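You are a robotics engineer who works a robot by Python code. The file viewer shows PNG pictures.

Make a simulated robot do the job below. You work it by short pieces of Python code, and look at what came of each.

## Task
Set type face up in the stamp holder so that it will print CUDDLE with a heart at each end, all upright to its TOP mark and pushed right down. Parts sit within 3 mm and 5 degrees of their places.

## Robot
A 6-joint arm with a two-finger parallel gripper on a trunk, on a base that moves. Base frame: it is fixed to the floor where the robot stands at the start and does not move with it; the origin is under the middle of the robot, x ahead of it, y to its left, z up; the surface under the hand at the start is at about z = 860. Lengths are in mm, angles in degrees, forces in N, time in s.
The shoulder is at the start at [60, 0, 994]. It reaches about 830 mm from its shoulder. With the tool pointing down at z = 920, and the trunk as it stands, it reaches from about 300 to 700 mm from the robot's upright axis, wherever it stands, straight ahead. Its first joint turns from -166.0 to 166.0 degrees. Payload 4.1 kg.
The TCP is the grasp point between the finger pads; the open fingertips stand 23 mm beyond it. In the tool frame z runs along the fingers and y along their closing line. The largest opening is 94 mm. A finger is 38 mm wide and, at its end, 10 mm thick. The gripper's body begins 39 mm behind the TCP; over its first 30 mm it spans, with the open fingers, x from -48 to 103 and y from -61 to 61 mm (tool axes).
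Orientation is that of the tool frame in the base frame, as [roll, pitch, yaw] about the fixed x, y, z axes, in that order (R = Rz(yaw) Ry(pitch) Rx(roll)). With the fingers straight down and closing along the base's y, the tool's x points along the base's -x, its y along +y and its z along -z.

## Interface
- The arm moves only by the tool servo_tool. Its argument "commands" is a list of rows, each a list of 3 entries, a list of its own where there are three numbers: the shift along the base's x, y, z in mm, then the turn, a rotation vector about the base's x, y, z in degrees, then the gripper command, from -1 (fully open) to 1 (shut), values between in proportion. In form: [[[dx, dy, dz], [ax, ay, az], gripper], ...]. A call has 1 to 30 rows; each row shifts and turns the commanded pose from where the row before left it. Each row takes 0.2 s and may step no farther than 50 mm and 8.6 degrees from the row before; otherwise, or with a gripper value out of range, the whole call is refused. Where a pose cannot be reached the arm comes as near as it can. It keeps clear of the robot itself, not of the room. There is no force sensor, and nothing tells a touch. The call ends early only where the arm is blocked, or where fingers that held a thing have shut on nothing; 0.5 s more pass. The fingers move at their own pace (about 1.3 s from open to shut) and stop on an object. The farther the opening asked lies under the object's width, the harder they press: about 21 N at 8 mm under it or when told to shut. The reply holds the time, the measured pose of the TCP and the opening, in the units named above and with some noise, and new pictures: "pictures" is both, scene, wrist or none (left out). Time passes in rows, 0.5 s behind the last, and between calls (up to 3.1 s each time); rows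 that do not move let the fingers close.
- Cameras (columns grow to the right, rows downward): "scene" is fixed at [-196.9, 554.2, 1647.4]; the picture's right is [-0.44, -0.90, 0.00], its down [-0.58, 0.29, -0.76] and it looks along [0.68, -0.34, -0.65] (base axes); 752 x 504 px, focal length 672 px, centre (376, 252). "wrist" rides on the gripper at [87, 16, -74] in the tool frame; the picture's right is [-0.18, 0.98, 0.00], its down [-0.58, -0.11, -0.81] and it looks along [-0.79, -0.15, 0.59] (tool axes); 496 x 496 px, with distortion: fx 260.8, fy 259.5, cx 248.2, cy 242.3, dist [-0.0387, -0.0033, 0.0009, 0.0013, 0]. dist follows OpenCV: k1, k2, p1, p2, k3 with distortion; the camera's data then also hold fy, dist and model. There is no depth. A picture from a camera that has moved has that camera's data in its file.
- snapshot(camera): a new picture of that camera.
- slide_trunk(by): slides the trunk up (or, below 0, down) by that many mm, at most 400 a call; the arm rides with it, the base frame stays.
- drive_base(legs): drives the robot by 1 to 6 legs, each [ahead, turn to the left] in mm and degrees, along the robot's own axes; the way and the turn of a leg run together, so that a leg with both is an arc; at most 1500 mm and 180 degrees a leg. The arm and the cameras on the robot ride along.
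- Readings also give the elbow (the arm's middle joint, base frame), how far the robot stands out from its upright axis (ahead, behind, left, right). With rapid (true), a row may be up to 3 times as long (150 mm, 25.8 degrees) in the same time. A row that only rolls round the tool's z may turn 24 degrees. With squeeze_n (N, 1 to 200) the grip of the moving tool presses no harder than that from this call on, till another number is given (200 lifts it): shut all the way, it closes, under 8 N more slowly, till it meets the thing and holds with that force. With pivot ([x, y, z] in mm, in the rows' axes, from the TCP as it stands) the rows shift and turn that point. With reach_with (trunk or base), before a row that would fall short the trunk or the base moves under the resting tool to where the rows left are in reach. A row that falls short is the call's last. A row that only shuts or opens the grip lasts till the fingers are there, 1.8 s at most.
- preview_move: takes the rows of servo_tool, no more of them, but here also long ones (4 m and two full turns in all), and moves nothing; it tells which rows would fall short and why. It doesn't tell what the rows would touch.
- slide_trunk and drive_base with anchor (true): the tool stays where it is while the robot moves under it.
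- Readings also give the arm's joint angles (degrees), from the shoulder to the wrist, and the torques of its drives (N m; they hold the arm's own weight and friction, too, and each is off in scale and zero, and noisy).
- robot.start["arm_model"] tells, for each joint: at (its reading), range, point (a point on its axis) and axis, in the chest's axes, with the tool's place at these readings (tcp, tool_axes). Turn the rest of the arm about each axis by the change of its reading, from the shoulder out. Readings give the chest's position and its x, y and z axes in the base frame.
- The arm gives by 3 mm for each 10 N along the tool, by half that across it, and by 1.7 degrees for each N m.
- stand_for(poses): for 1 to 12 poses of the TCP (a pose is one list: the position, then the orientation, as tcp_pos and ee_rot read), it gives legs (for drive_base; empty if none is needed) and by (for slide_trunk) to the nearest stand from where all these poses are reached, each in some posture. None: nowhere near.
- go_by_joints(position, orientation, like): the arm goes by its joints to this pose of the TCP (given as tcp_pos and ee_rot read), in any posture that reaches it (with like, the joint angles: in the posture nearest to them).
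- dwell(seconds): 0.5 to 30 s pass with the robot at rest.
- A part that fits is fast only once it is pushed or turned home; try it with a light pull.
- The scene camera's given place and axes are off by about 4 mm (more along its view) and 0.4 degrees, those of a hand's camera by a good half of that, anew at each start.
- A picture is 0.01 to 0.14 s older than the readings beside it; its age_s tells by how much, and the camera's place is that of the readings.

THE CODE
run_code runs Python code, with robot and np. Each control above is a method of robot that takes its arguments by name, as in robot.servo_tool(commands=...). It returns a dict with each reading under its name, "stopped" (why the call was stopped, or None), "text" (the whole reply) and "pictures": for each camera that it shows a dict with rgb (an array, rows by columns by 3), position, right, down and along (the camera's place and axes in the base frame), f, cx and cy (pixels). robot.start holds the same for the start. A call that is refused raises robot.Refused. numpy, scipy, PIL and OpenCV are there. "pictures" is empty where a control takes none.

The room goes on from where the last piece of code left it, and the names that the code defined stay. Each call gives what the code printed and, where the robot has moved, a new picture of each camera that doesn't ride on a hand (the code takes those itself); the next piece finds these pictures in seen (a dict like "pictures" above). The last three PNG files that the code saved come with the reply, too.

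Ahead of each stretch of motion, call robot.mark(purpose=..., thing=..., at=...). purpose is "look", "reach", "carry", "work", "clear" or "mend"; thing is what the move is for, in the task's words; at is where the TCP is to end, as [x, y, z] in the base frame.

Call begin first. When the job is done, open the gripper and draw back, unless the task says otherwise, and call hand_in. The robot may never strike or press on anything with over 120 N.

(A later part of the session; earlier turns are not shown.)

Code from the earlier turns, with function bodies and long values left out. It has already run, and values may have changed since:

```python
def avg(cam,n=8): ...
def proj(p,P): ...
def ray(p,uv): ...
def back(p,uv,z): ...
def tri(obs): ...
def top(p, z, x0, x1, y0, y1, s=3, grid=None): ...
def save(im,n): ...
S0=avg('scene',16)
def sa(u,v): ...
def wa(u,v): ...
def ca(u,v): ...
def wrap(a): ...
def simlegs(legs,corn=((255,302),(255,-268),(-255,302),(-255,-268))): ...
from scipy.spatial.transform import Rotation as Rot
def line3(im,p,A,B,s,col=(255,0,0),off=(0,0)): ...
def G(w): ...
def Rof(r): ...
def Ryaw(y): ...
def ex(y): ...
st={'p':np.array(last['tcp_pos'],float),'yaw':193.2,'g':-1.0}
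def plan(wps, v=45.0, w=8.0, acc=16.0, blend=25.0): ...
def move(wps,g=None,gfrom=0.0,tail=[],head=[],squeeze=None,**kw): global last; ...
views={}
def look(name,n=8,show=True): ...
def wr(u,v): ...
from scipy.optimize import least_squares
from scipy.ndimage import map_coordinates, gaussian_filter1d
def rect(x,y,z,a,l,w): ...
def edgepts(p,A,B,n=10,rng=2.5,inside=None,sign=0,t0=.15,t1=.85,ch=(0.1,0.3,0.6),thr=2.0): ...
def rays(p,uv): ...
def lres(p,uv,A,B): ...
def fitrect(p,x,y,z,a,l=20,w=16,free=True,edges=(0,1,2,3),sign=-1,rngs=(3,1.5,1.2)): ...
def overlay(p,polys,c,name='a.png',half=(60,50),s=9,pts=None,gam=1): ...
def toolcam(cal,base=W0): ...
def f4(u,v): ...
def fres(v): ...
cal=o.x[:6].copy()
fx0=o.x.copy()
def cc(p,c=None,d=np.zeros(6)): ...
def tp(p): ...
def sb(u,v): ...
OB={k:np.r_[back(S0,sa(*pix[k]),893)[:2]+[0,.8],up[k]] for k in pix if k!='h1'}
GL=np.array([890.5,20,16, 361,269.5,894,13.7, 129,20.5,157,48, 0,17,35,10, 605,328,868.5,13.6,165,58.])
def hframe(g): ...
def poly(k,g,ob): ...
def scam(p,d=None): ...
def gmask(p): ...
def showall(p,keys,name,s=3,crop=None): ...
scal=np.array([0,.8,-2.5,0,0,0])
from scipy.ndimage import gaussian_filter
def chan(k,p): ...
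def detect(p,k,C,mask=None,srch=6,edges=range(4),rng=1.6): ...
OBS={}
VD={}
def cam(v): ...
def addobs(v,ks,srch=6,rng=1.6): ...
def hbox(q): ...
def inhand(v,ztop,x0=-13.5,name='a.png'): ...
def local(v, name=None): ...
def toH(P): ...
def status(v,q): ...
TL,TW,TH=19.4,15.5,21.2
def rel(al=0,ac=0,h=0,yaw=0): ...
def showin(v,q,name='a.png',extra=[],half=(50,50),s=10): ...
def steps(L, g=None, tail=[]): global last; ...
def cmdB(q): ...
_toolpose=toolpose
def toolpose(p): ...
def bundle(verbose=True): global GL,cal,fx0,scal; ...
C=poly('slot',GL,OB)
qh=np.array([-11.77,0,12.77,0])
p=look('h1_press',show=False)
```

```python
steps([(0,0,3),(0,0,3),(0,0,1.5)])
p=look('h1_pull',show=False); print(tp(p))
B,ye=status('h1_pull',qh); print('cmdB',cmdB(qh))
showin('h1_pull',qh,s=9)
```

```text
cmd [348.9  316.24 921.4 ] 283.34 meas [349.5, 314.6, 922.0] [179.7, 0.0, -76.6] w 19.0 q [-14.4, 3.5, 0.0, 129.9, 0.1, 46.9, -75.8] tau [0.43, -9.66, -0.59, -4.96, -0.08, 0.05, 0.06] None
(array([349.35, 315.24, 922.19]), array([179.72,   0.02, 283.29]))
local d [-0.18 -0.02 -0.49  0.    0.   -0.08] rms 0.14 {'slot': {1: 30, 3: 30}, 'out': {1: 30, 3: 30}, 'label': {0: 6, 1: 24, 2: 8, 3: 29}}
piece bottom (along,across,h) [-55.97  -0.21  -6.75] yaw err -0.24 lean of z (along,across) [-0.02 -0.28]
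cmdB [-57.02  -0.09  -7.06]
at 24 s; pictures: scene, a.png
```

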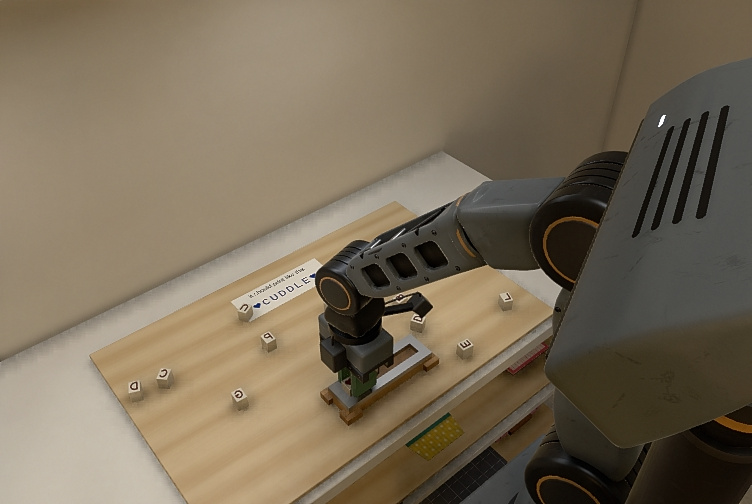

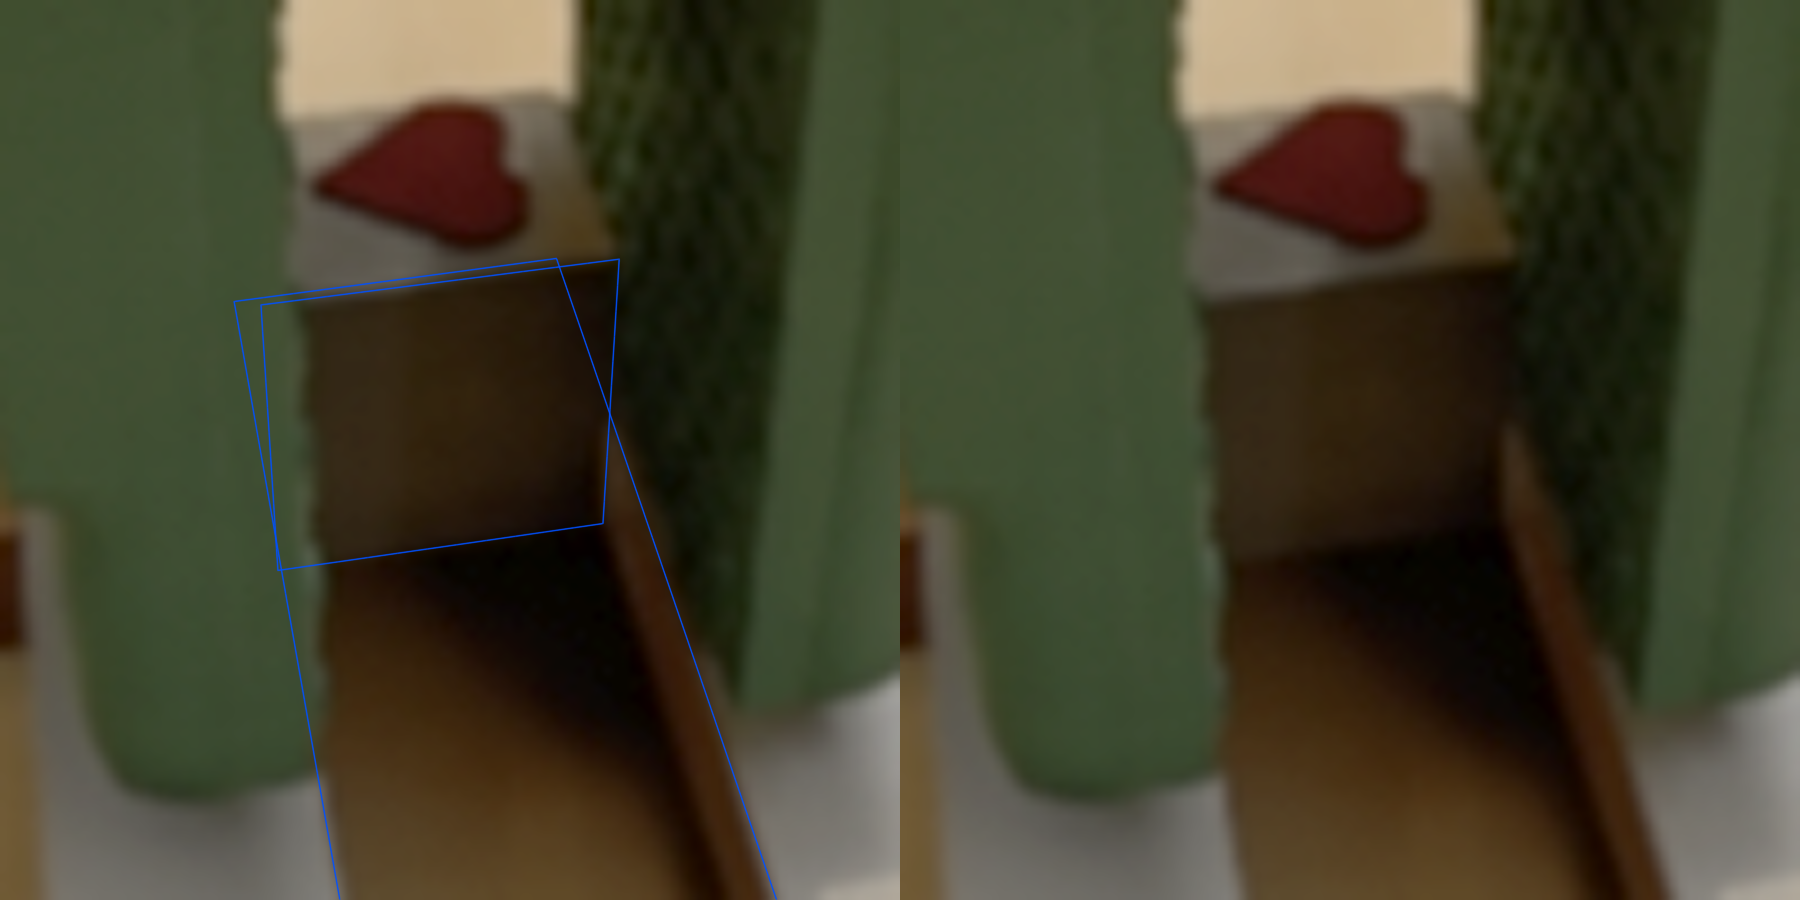

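```python
steps([(.7,.1,4),(.3,0,4.5),(0,0,0),(0,0,-2.2),(0,0,-2.2)])
p=look('h1_in2',show=False)
B,ye=status('h1_in2',qh); print('cmdB',cmdB(qh))
if B[2]<-1.5:
    steps([(-1,0,-2.2),(-.8,0,-2.2),(0,0,-3.5),(0,0,-3.5),(0,0,-3)])
    p=look('h1_press2',show=False)
    B,ye=status('h1_press2',qh); print('cmdB',cmdB(qh))
    C=poly('slot',GL,OB)
    showin('h1_press2',qh,s=7,half=(60,80),extra=[C-[0,0,8.7]])
else: showin('h1_in2',qh,s=9)
```

```text
cmd [349.23 315.29 925.5 ] 283.34 meas [348.9, 312.8, 926.8] [179.7, 0.0, -76.6] w 19.0 q [-14.1, 2.8, 0.0, 129.7, 0.1, 47.7, -76.1] tau [0.33, -9.17, -0.62, -4.7, -0.04, 0.04, 0.02] None
local d [ 0.14  0.35 -0.21  0.    0.    0.05] rms 0.12 {'slot': {1: 30, 3: 30}, 'out': {1: 30, 3: 30}, 'label': {0: 6, 1: 24, 2: 8, 3: 30}}
piece bottom (along,across,h) [-54.57  -0.17  -2.25] yaw err -0.13 lean of z (along,across) [-0.01 -0.27]
cmdB [-56.02   0.01  -2.96]
cmd [348.81 317.04 911.1 ] 283.34 meas [349.8, 314.8, 919.9] [-179.8, 0.3, -76.6] w 19.0 q [-14.2, 3.9, 0.0, 129.9, 0.4, 46.1, -76.3] tau [0.61, -2.37, -0.73, -1.34, 0.13, -0.48, 0.01] None
local d [-0.41  0.14  0.04  0.    0.    0.12] rms 0.13 {'slot': {1: 30, 3: 30}, 'out': {1: 30, 3: 28}, 'label': {0: 6, 1: 24, 2: 8, 3: 30}}
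piece bottom (along,across,h) [-55.67   0.42  -8.84] yaw err 0.06 lean of z (along,across) [-0.28  0.16]
cmdB [-57.82   0.01 -17.36]
at 26 s; pictures: scene, a.png
```

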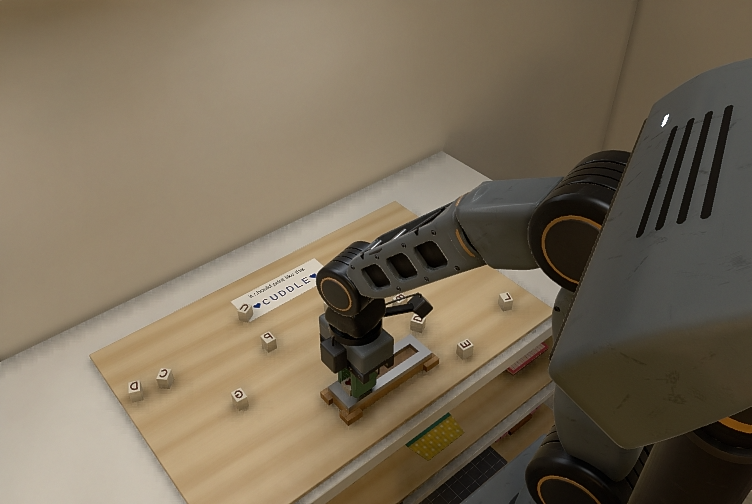

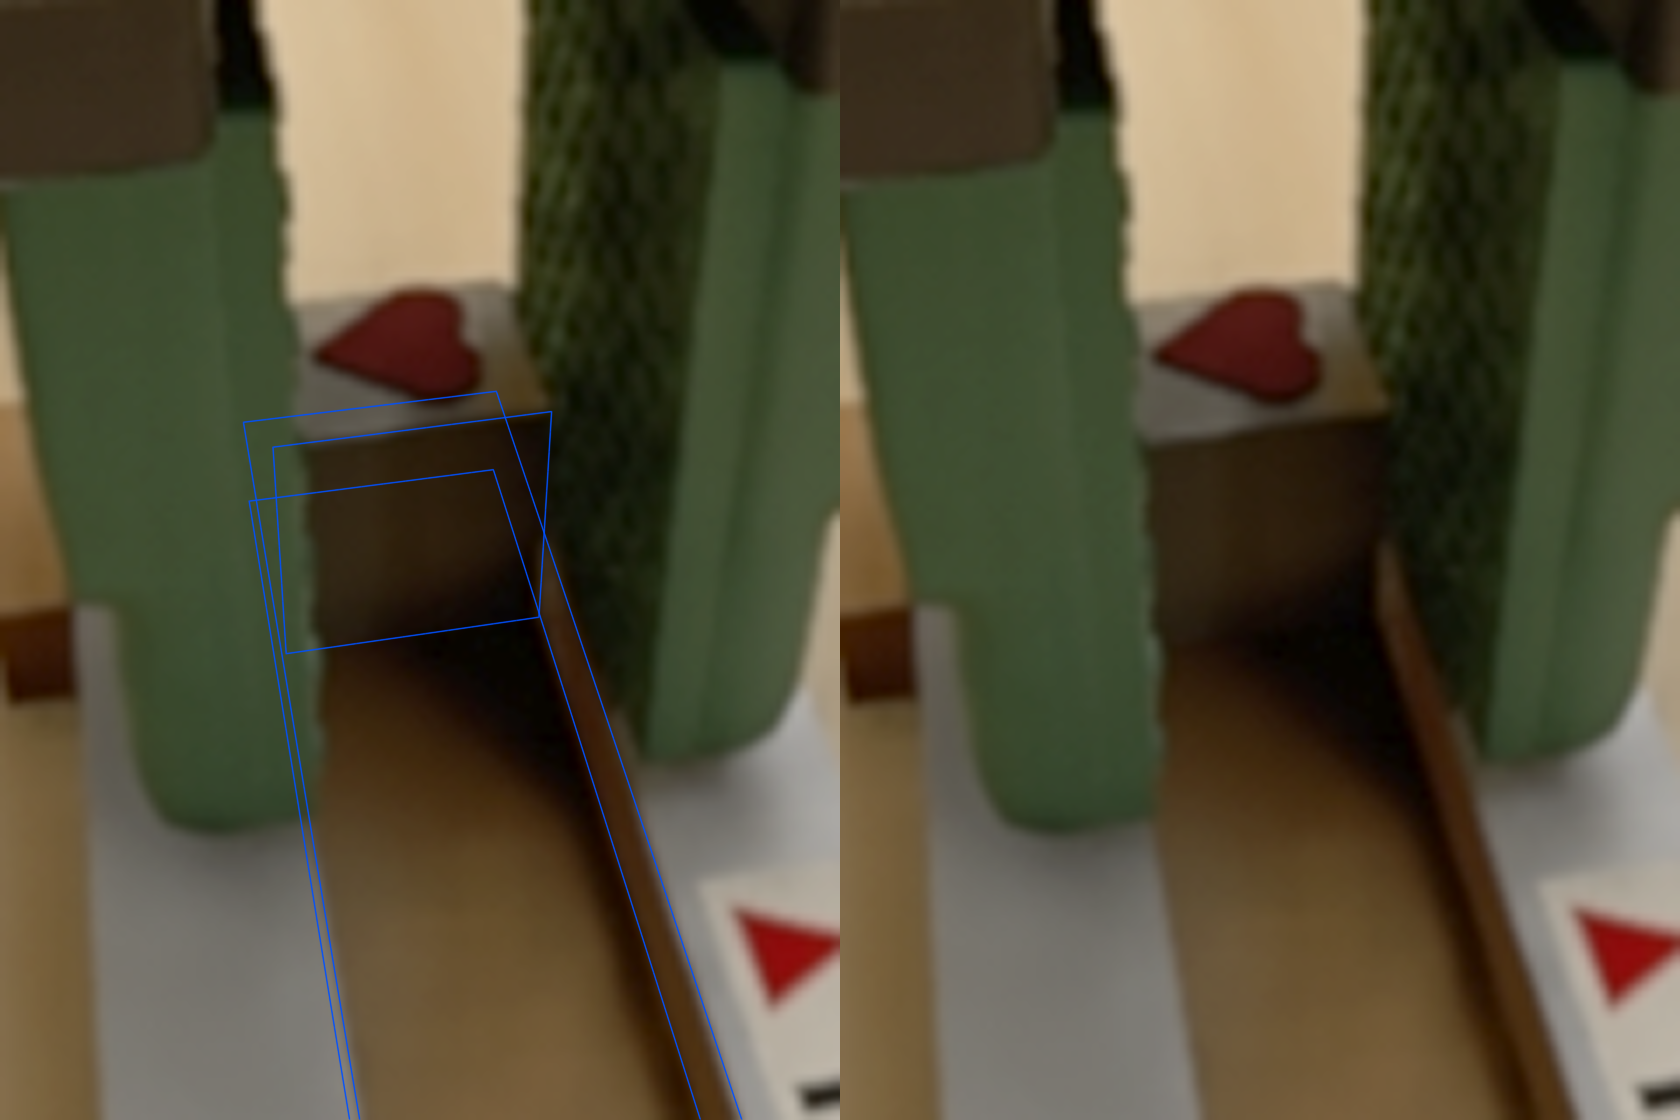

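```python
steps([(.3,0,4),(.5,0,4),(0,0,1.7)])
p=look('h1_pull2',show=False)
B,ye=status('h1_pull2',qh); print('cmdB',cmdB(qh))
```

```text
cmd [349.   316.26 920.8 ] 283.34 meas [349.8, 316.6, 921.3] [179.8, -0.1, -76.6] w 19.0 q [-14.3, 3.5, 0.0, 129.8, 0.1, 46.9, -75.9] tau [0.15, -9.26, -0.63, -4.92, -0.07, 0.18, 0.04] None
local d [-0.68 -0.91 -0.25  0.    0.01  0.08] rms 0.12 {'slot': {1: 30, 3: 30}, 'out': {1: 30, 3: 30}, 'label': {0: 6, 1: 24, 2: 8, 3: 30}}
piece bottom (along,across,h) [-55.36   0.16  -6.82] yaw err -0.05 lean of z (along,across) [ 0.07 -0.16]
cmdB [-57.02   0.01  -7.66]
at 27 s; pictures: scene
```

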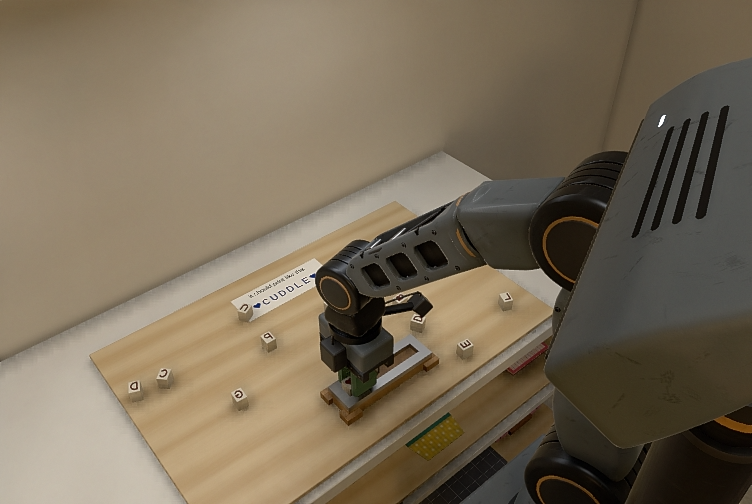

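```python
steps([(-1,-.1,-.6),(0,0,-1.5),(0,0,-1.5)])
p=look('h1_seat2',show=False)
B,ye=status('h1_seat2',qh); print('cmdB',cmdB(qh))
inhand('h1_seat2',12.77,-11.7,name='b.png')
OFF=13.3
def pickpose(k,near=None):
    o=OB[k]; yaw=o[2]-90; near=220 if near is None else near; yaw=near+wrap(yaw-near)
    return np.array([o[0],o[1],0])+OFF*ex(yaw),yaw
def pv(wps,**kw):
    D=np.diff(plan(wps,**kw),axis=0)
    return robot.preview_move(commands=[[[float(x) for x in d[:3]],[0,0,float(d[3])],0] for d in D][:30])['text'],len(D)
t,yaw=pickpose('E'); wp=[[*st['p'][:2],958,st['yaw']],[t[0],t[1],952,yaw],[t[0],t[1],932,yaw]]
print(t,yaw,pv(wp,blend=18))
```

```text
cmd [348.67 317.21 917.2 ] 283.34 meas [349.3, 315.1, 919.5] [179.9, 0.0, -76.6] w 19.0 q [-14.4, 3.7, 0.0, 130.0, 0.1, 46.3, -75.8] tau [0.38, -7.55, -0.45, -3.65, 0.09, -0.08, -0.03] None
local d [ 0.4  -0.39  0.19  0.    0.   -0.01] rms 0.13 {'slot': {1: 30, 3: 30}, 'out': {1: 30, 3: 29}, 'label': {0: 6, 1: 24, 2: 8, 3: 30}}
piece bottom (along,across,h) [-55.95  -0.07  -8.7 ] yaw err -0.09 lean of z (along,across) [-0.03 -0.13]
cmdB [-58.02  -0.09 -11.26]
inhand [-11.89   0.14  12.77   0.  ] [(10, -0.39), (10, 0.12), (5, 0.4), (10, -0.0)]
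[334.6  135.99   0.  ] 185.5276425344136 ('every row is in reach', 16)
at 28 s; pictures: scene, b.png
```

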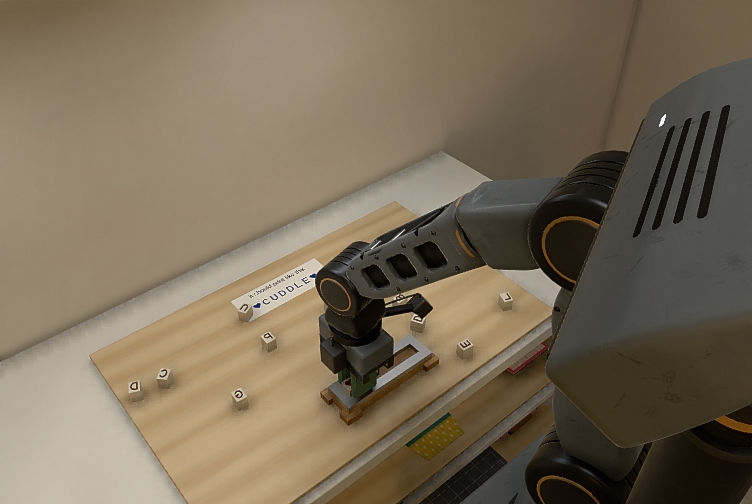

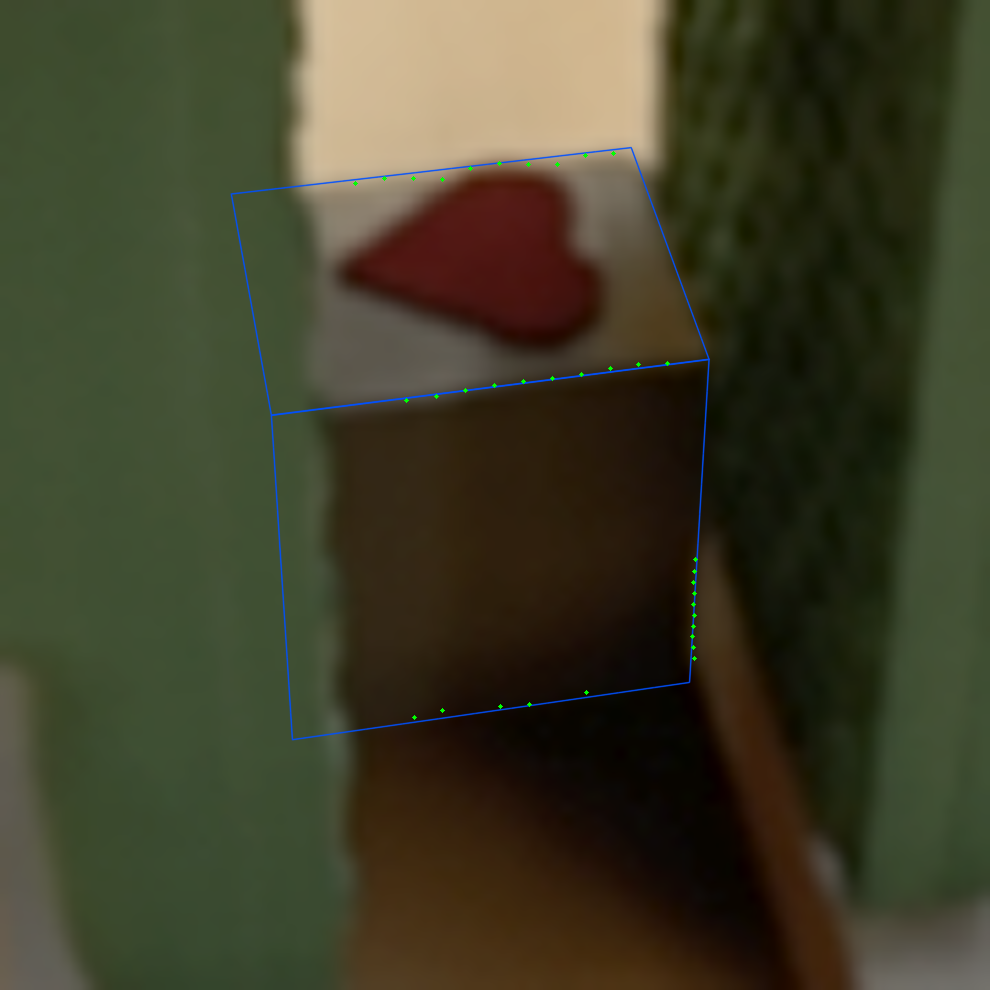

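```python
NAMES={'h1':'heart type','h2':'heart type','E':'E type','L':'L type','D1':'D type','D2':'D type','U':'U type','C':'C type'}
def release(k,al=1.0,h=2.2):
    robot.mark(purpose='clear',thing=NAMES[k],at=[float(st['p'][0]),float(st['p'][1]),float(st['p'][2]+h)])
    steps([(al,0,h)],tail=[G(36)])
def tohover(k,near=None,zh=932,**kw):
    t,yaw=pickpose(k,near)
    robot.mark(purpose='reach',thing=NAMES[k],at=[float(t[0]),float(t[1]),904])
    move([[*st['p'][:2],958,st['yaw']],[t[0],t[1],952,yaw],[t[0],t[1],zh,yaw]],blend=18,**kw)
    p=look(k+'_hover'); print(tp(p)); p=cc(p)
    T=poly(k,GL,OB); E=detect(p,k,T,None,3)
    overlay(p,[T,T-[0,0,TH]],T.mean(0)-[0,0,10],gam=.7)
release('h1')
tohover('E')
```

```text
cmd [348.9  316.24 919.4 ] 283.34 meas [348.2, 315.0, 920.0] [179.9, 0.0, -76.6] w 36.1 q [-14.3, 3.5, 0.0, 130.3, 0.1, 46.3, -76.0] tau [0.12, -8.88, -0.62, -5.13, -0.04, 0.17, 0.09] None
16 rows cmd [334.6  135.99 932.  ] 185.53 meas [333.7, 134.6, 931.8] [-179.8, 0.1, -174.5] w 36.1 q [19.6, -6.6, 0.0, 138.9, -0.2, 47.6, -11.8] tau [0.14, -6.74, -0.53, -4.9, -0.08, 0.09, 0.06]
(array([333.8 , 134.4 , 932.14]), array([180.13,   0.07, 185.46]))
at 33 s; pictures: scene, w.png, a.png
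```

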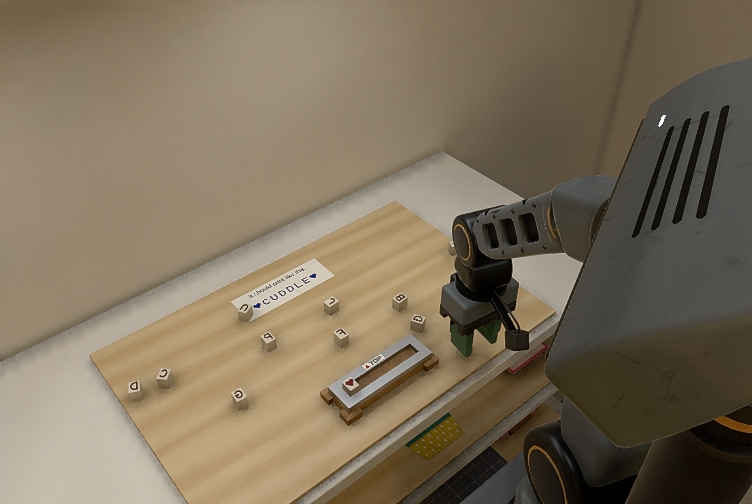

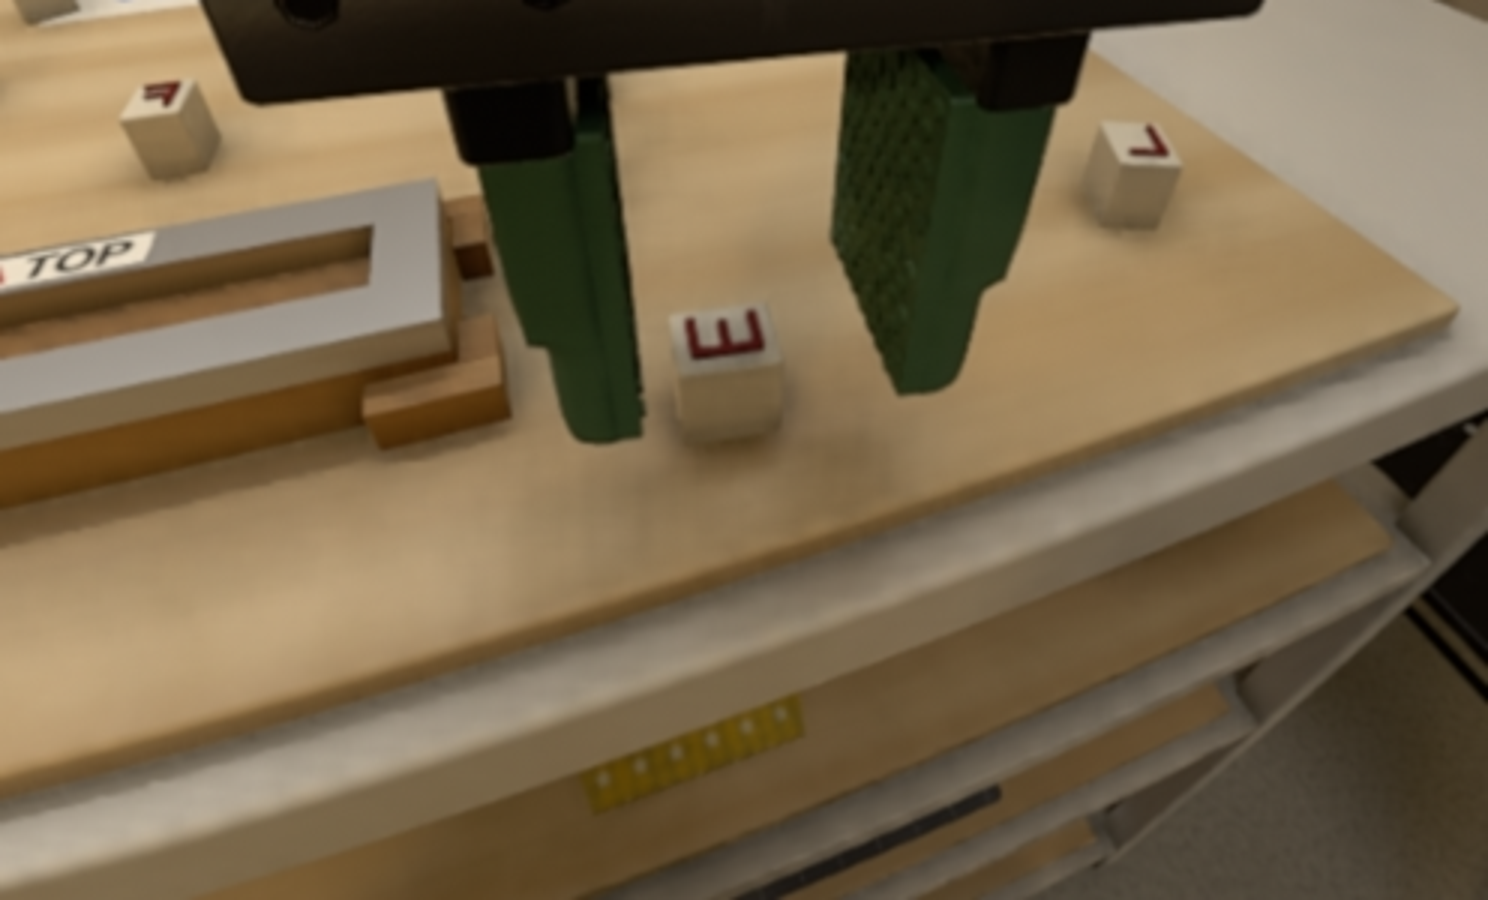

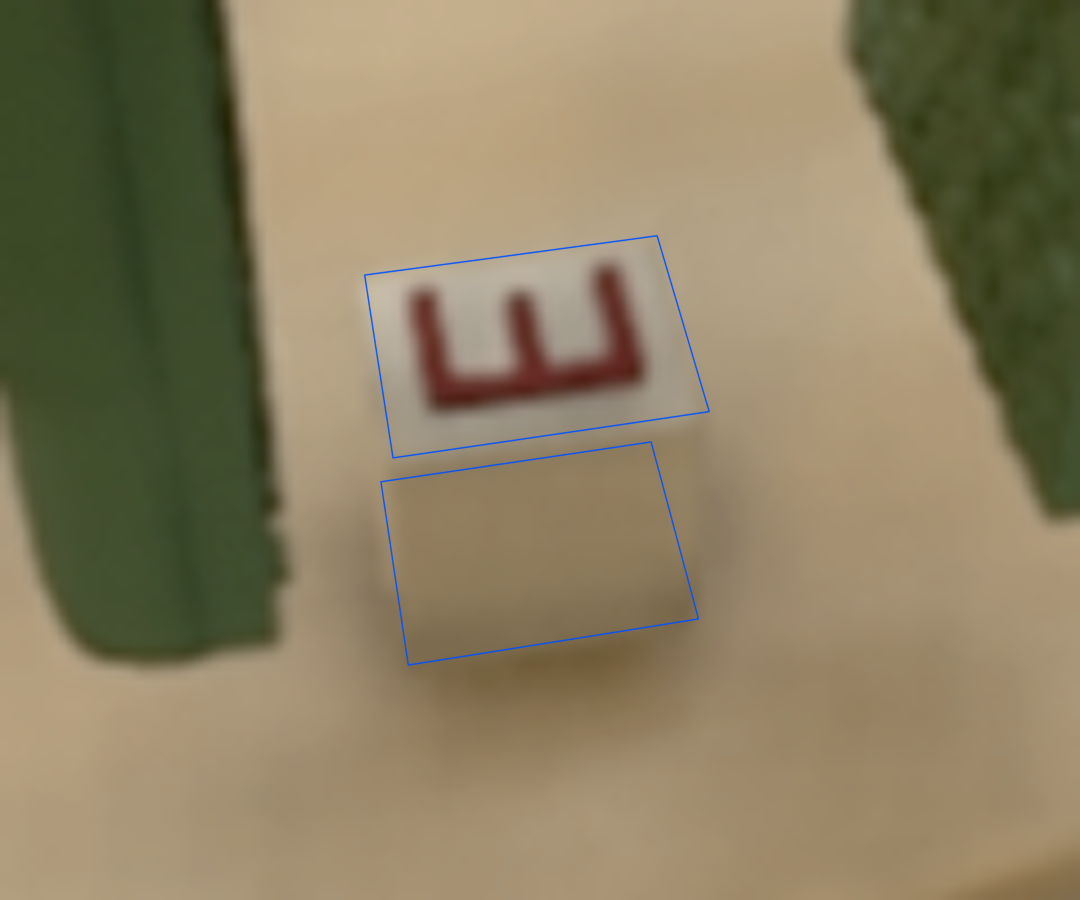

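```python
addobs('E_hover',['slot','out','F','L','E'],3,1.5); bundle(); print(OB['E'])
BIAS=np.array([0.4,1.3,-.4])
def grasp(k,near=None,c=None):
    t,yaw=pickpose(k,near)
    if c is not None: t=np.array([c[0],c[1],0])+OFF*ex(yaw)
    t=t+BIAS; t[2]+=GL[0]+13
    move([[*t,yaw]],v=20,acc=9,tail=[G(9)])
    p=look(k+'_grasp',show=False); print(tp(p))
    zt=toolpose(p)[0][2]-GL[0]
    return inhand(k+'_grasp',zt,-OFF)
qh=grasp('E')
```

```text
cal [ -0.47   0.71   1.45  -0.14  -0.09  -0.07  -0.85   0.74  -0.07  25.92
 -48.17  39.69  21.75] [0.25 0.16 0.47 0.04 0.06 0.06] 
scal [-2.73  0.93 -1.47  0.14 -0.12 -0.07] 
GL [890.98  19.59  15.49 359.53 272.44 894.44  13.45 128.47  20.37 155.54
  47.77   0.29  17.14  35.76  10.04 606.49 330.89 869.73  13.48 168.3
  59.3 ] 
sd [ 0.59  0.1   0.08  0.22  0.28  0.58  0.07  0.31  0.05  0.3   0.12  0.18
  0.04  0.1   0.04  2.14  8.7   0.67  0.09 17.89  0.22] bias [0.15 0.1 ]
E_hover [ 0.23 -0.21  0.08  0.04 -0.01 -0.  ]
W0 [-0.3   0.19  0.3   0.04  0.01  0.01]
W1 [-0.2  -0.58  0.06 -0.07  0.04 -0.01]
h1_grasp [-0.09  0.07 -0.38 -0.02  0.    0.02]
h1_hover2 [-0.26 -0.02 -0.22  0.01  0.01  0.  ]
h1_in [-0.43 -0.38  0.44  0.03 -0.   -0.03]
h1_low [ 0.22  0.02  0.36  0.   -0.   -0.01]
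h1_over [ 0.86  0.9  -0.62  0.02 -0.    0.05]
[347.84 137.42 -83.94]
5 rows cmd [335.01 137.32 903.58] 186.06 meas [335.4, 136.1, 904.2] [-179.8, -0.1, -173.9] w 19.0 q [19.1, -2.2, 0.0, 140.3, -0.3, 42.0, -11.8] tau [0.31, -7.28, -0.65, -4.18, 0.02, 0.16, 0.04]
(array([336.  , 136.41, 903.88]), array([180.18,  -0.11, 186.1 ]))
inhand [-14.31  -1.01  12.9   -0.  ] [(1, -1.2), (9, -0.23), (9, 0.74), (10, -0.0)]
at 35 s; pictures: scene, a.png
```

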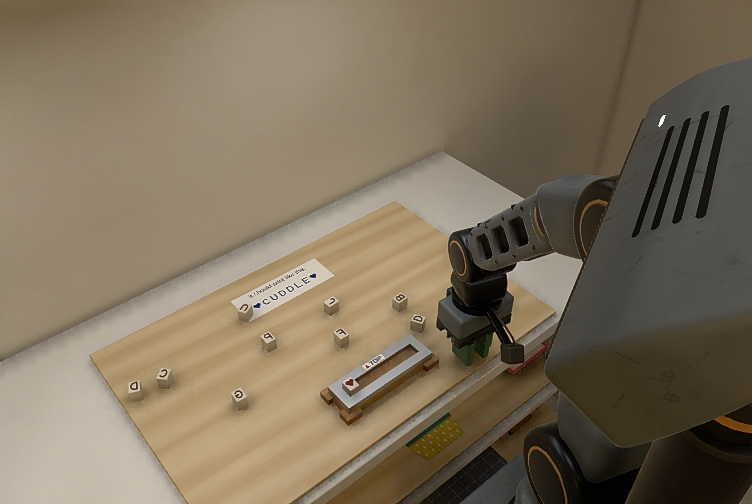

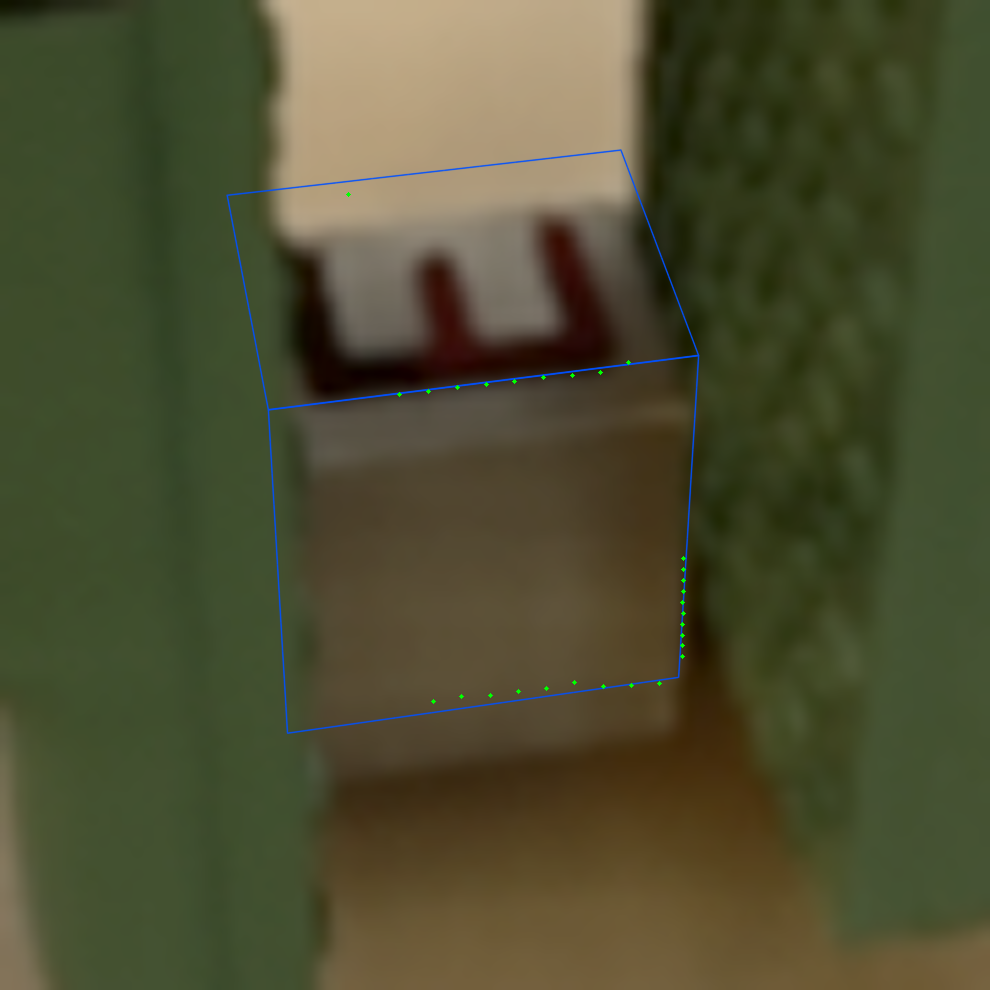

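```python
def inhand(v,ztop,name='a.png',x0=None):
    p=toolcam(cal,views[v]); img=gaussian_filter(p['rgb'].astype(float)@np.array([.3,.3,.4]),.6)
    ed=[((-1,-1,0),(-1,1,0),.02,.7),((1,-1,0),(1,1,0),.1,.75),((1,-1,1),(1,1,1),.05,.7)]
    if x0 is None:
        # far edge: first strong bright->dark step coming from behind the piece
        xs=np.arange(-17,-7,.1); sc=[]
        for x in xs:
            b=hbox([x,0,ztop,0]); s=0
            for (a,c,t0,t1),wt in zip(ed,(1,1,1)):
                uv=proj(p,np.linspace(b(*a)+(b(*c)-b(*a))*t0,b(*a)+(b(*c)-b(*a))*t1,25))
                g=np.log(map_coordinates(img,(uv+[0,1]).T[::-1],order=1)+5)-np.log(map_coordinates(img,(uv-[0,1]).T[::-1],order=1)+5)
                s+=wt*np.clip(np.median(g),-.1,.25)
            sc.append(s)
        x0=xs[int(np.argmax(gaussian_filter1d(sc,3)))]
    q=np.array([x0,0,ztop,0.]); b=hbox(q)
    E=[edgepts(p,b(*a),b(*c),n=10,rng=1.6,t0=t0,t1=t1,thr=.8,ch=(.3,.3,.4)) for a,c,t0,t1 in ed]
    def f(x,det=False):
        b=hbox([x[0],0,ztop,0]); r=[lres(p,e,b(*a),b(*c)) for e,(a,c,_,_) in zip(E,ed)]
        return r if det else np.concatenate(r)
    q[0]=least_squares(f,[x0],loss='soft_l1',f_scale=.3).x[0]
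    print('inhand',x0,q,[(len(r),round(float(np.median(r)),2) if len(r) else None) for r in f(q,True)])
    b=hbox(q)
    overlay(p,[np.array([b(-1,-1,0),b(-1,1,0),b(1,1,0),b(1,-1,0)]),np.array([b(1,-1,1),b(1,1,1),b(1,1,0),b(1,-1,0)])],b(1,0,.3),name,half=(40,40),s=9,pts=np.vstack(E),gam=.7)
    return q
def localize(v,ks,srch=4):
    VD.setdefault(v,np.zeros(6)); m=gmask(views[v])
    for s,rng in((srch,2),(.5,1.3)):
        p=cam(v); O={k:detect(p,k,poly(k,GL,OB),m,s,rng=rng,edges=(1,2,3) if k in('slot','card') else range(4)) for k in ks}
        def f(d):
            p=cc(views[v],cal,d); r=[d/[.5,.5,.5,.05,.05,.06]*.3]
            for k,E in O.items():
                C=poly(k,GL,OB); r+=[lres(p,E[i],C[i],C[(i+1)%4])-.15*{'slot':-1,'label':0}.get(k,1) for i in E]
            return np.concatenate(r)
        o=least_squares(f,VD[v],loss='soft_l1',f_scale=.3); VD[v]=o.x
    print('localize',o.x,np.sqrt(np.mean(o.fun**2)).round(2),[k for k in O if O[k]])
    return toolpose(views[v])[0]+o.x[:3]
t=localize('E_grasp',['slot','out','F','L']); print(t)
qh=inhand('E_grasp',t[2]-GL[0])
```

```text
localize [ 0.09 -0.29  0.91  0.11 -0.02 -0.02] 0.28 ['slot', 'out']
[336.09 136.12 904.8 ]
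inhand -11.39999999999992 [-11.57   0.    13.81   0.  ] [(9, 0.09), (10, -0.54), (10, 0.33)]
at 35 s; pictures: a.png
```

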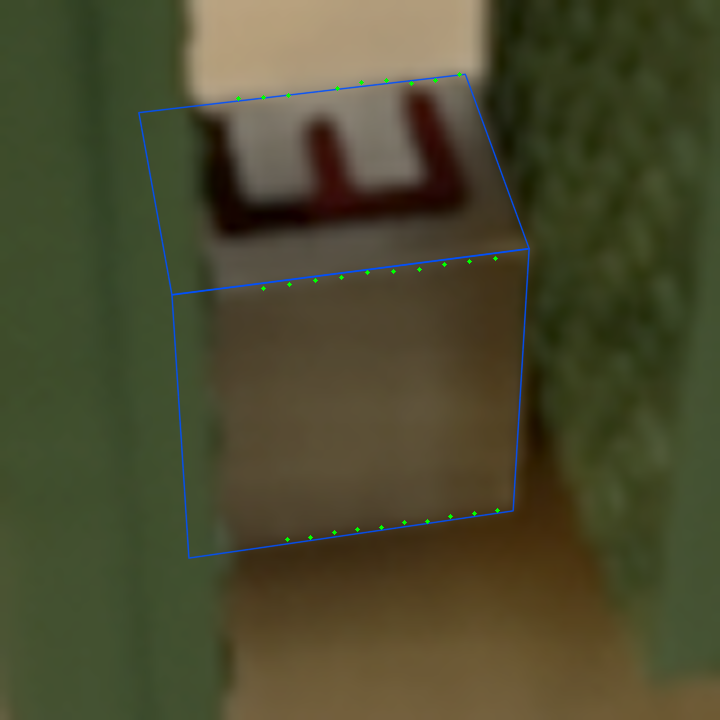

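```python
def tcp_for(q,al,ac,h):
    c,u,v=hframe(GL); yaw=GL[6]+270
    return c+v*(al-1.2)+u*ac+[0,0,h-.4]-Ryaw(yaw).apply(hbox(q)(0,0,1)),yaw
def carry(k,q,al,zt=955,via=[],h=3.5,**kw):
    t,yaw=tcp_for(q,al,0,h)
    robot.mark(purpose='carry',thing=NAMES[k],at=[float(t[0]),float(t[1]),float(t[2]-h-8.5)])
    move([[*st['p'][:2],950,st['yaw']]]+via+[[t[0],t[1],zt,yaw],[*t,yaw]],blend=18,**kw)
    p=look(k+'_low')
    B,ye=status(k+'_low',q); print('cmdB',cmdB(q)); showin(k+'_low',q,s=8)
    return B,ye
AL=[-56.0]
B,ye=carry('E',qh,AL[-1]+15.6+3)
```

```text
16 rows cmd [353.24 298.73 932.55] 283.45 meas [354.1, 296.9, 932.3] [179.9, -0.1, -76.3] w 19.0 q [-11.2, 1.5, 0.0, 129.8, -0.3, 48.7, -79.1] tau [0.51, -8.99, -0.87, -4.79, -0.04, 0.15, 0.09]
local d [ 0.13 -0.12  0.25  0.    0.    0.03] rms 0.12 {'slot': {1: 30, 3: 30}, 'out': {1: 30, 3: 30}, 'label': {1: 23, 2: 7, 3: 27}}
piece bottom (along,across,h) [-36.38   0.91   3.87] yaw err 0.25 lean of z (along,across) [ 0.21 -0.03]
cmdB [-38.6  -0.    3.1]
at 38 s; pictures: scene, w.png, a.png
```

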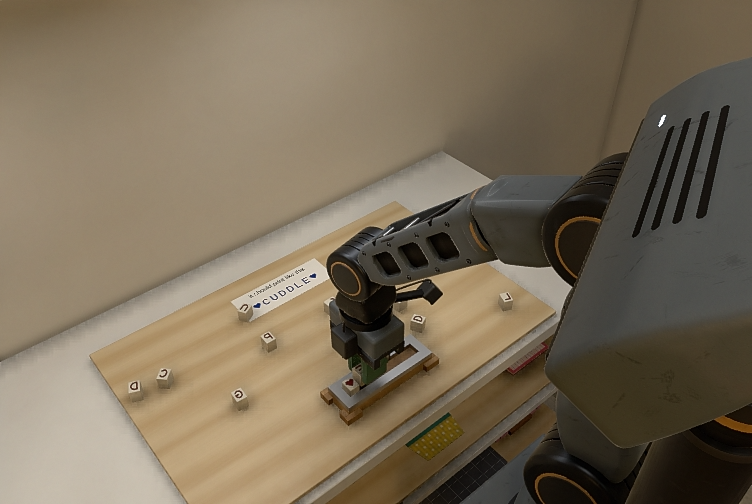

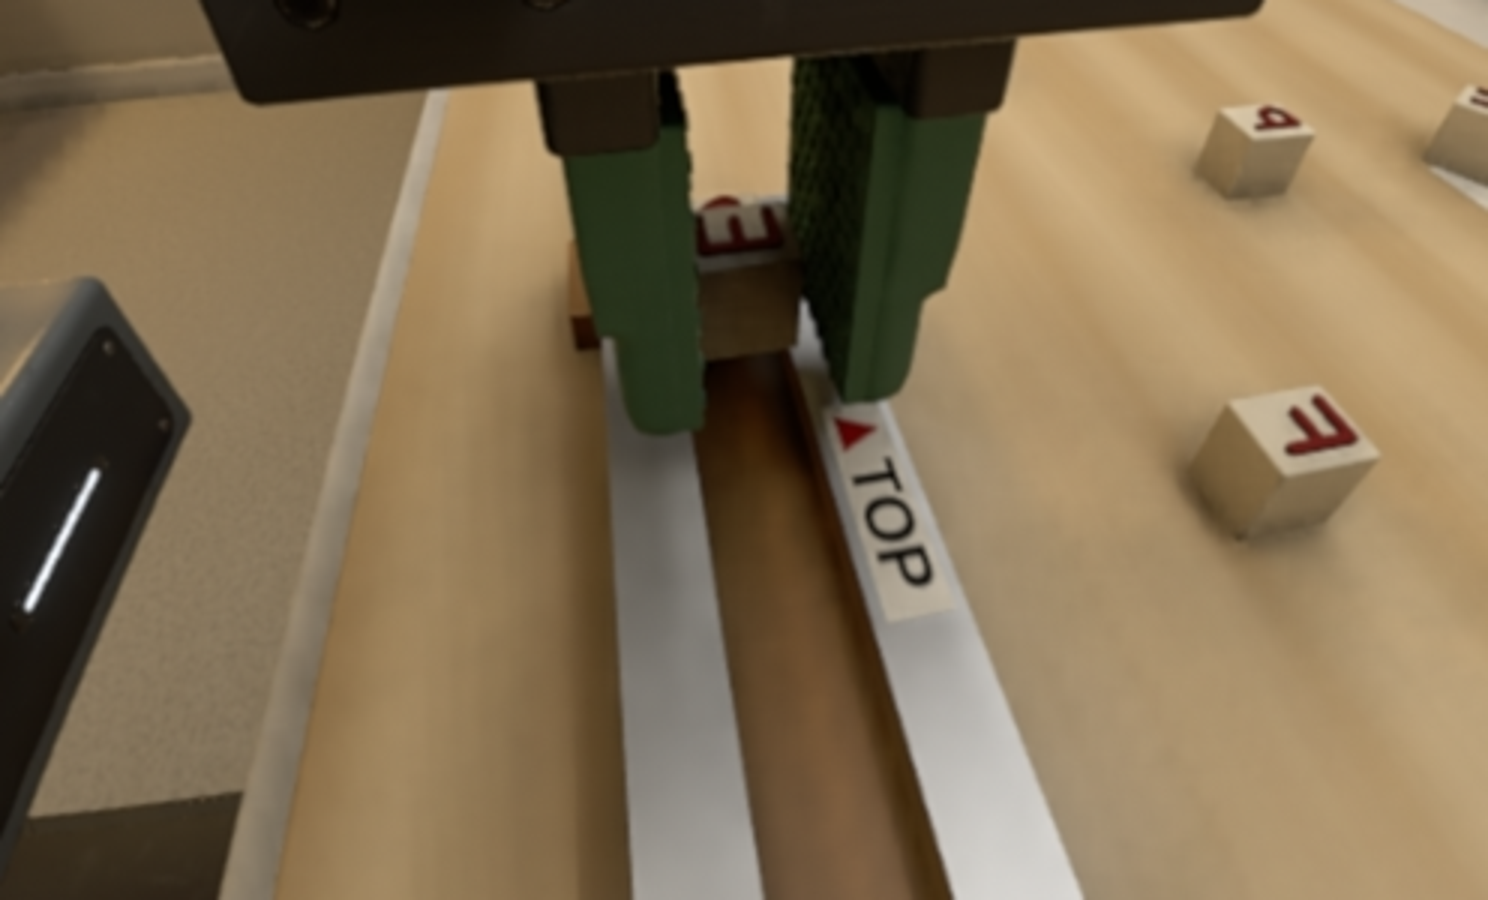

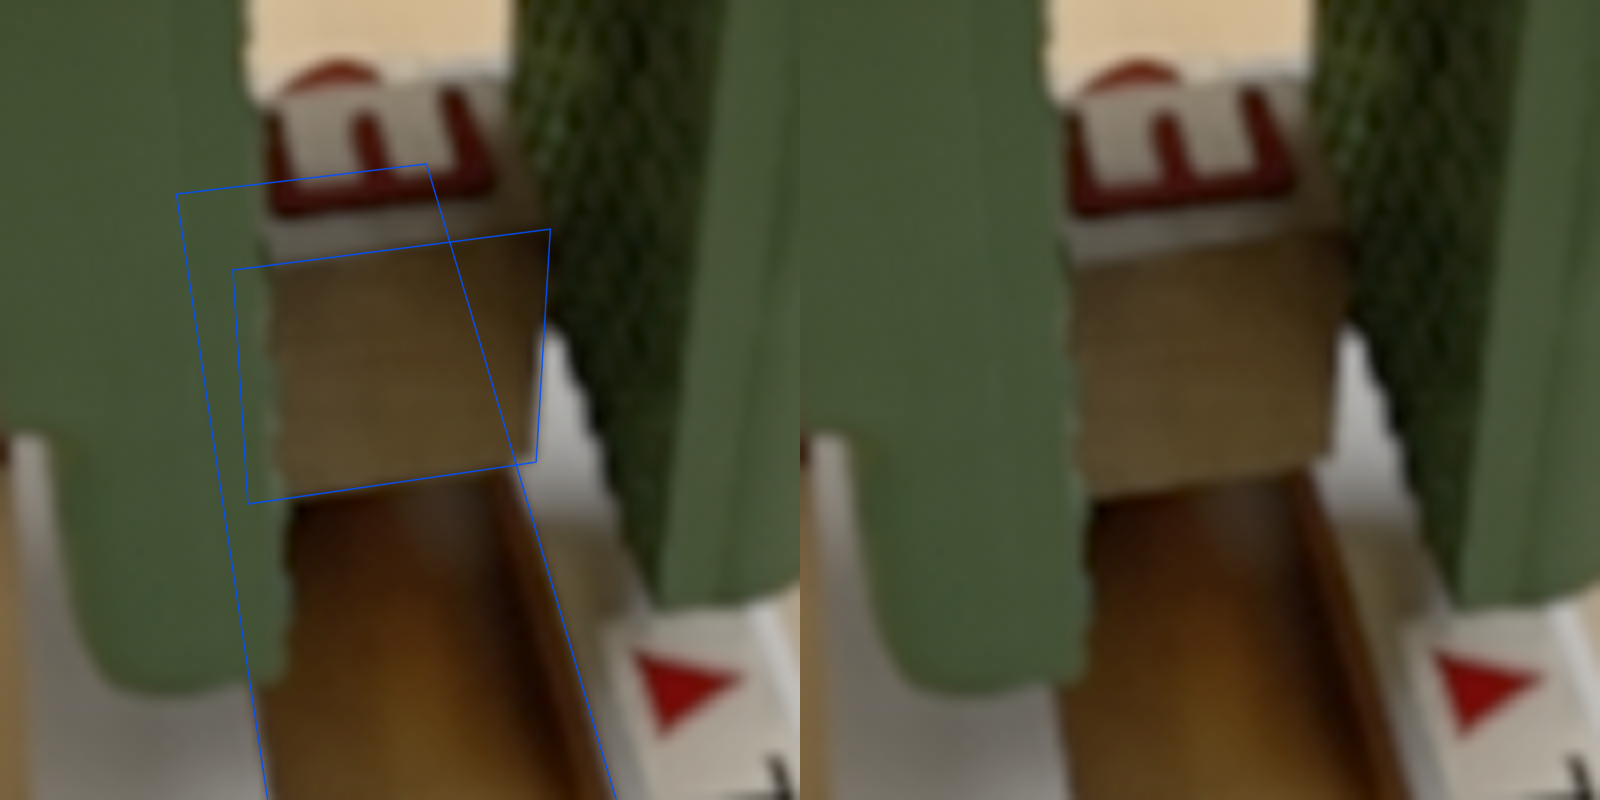

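```python
def enter(k,q,B,ye,al,gain=.85):
    da=al-B[0]; dc=-(B[1]-.08)*gain; dh=-2.6-B[2]
    steps([(da*.7,dc*.8,dh*.22,-ye*.7),(da*.3,dc*.2,dh*.26),(0,0,dh*.26),(0,0,dh*.26)])
    look(k+'_in',show=False); B,ye=status(k+'_in',q); print('cmdB',cmdB(q)); showin(k+'_in',q,s=8)
    return B,ye
def seat(k,q,B,al,over=.8):
    c=cmdB(q); da=al-over-B[0]; d1=-7.6-c[2]
    robot.mark(purpose='work',thing=NAMES[k],at=[float(x) for x in rel(al-B[0],0,-8.7-c[2])[:3]])
    steps([(da*.3,0,d1*.5),(da*.4,0,d1*.4),(da*.3,0,d1*.1),(0,0,-2.3),(0,0,-2.3)])
    look(k+'_seat',show=False); B,ye=status(k+'_seat',q); print('cmdB',cmdB(q)); showin(k+'_seat',q,s=8)
    return B,ye
B,ye=enter('E',qh,B,ye,AL[-1]+15.6+2)
if B[2]<-1.4: B,ye=seat('E',qh,B,AL[-1]+15.6)
```

```text
cmd [352.09 300.52 926.08] 283.27 meas [353.4, 298.6, 925.1] [-179.9, -0.2, -76.9] w 19.0 q [-11.7, 2.3, 0.0, 130.3, -0.4, 47.4, -78.0] tau [0.26, -9.16, -0.85, -4.91, 0.0, 0.04, 0.07] None
local d [ 0.26  0.63  0.32 -0.   -0.    0.05] rms 0.13 {'slot': {1: 30, 3: 30}, 'out': {1: 30, 3: 30}, 'label': {1: 26, 2: 7, 3: 29}}
piece bottom (along,across,h) [-39.05   0.15  -3.18] yaw err -0.3 lean of z (along,across) [0.23 0.02]
cmdB [-40.62  -0.67  -3.37]
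cmd [351.59 302.62 917.25] 283.27 meas [354.8, 300.4, 920.1] [-179.9, -0.3, -76.8] w 19.0 q [-12.0, 3.2, 0.0, 130.6, -0.3, 46.2, -77.7] tau [0.7, -7.08, -0.62, -3.86, 0.08, -0.04, -0.01] None
local d [-0.84  0.26  0.06  0.    0.    0.09] rms 0.16 {'slot': {1: 30, 3: 30}, 'out': {1: 29, 3: 29}, 'label': {1: 27, 2: 7, 3: 27}}
piece bottom (along,across,h) [-40.67   0.41  -9.47] yaw err -0.2 lean of z (along,across) [0.25 0.1 ]
cmdB [-42.77  -0.67 -12.2 ]
at 41 s; pictures: scene, a.png
```

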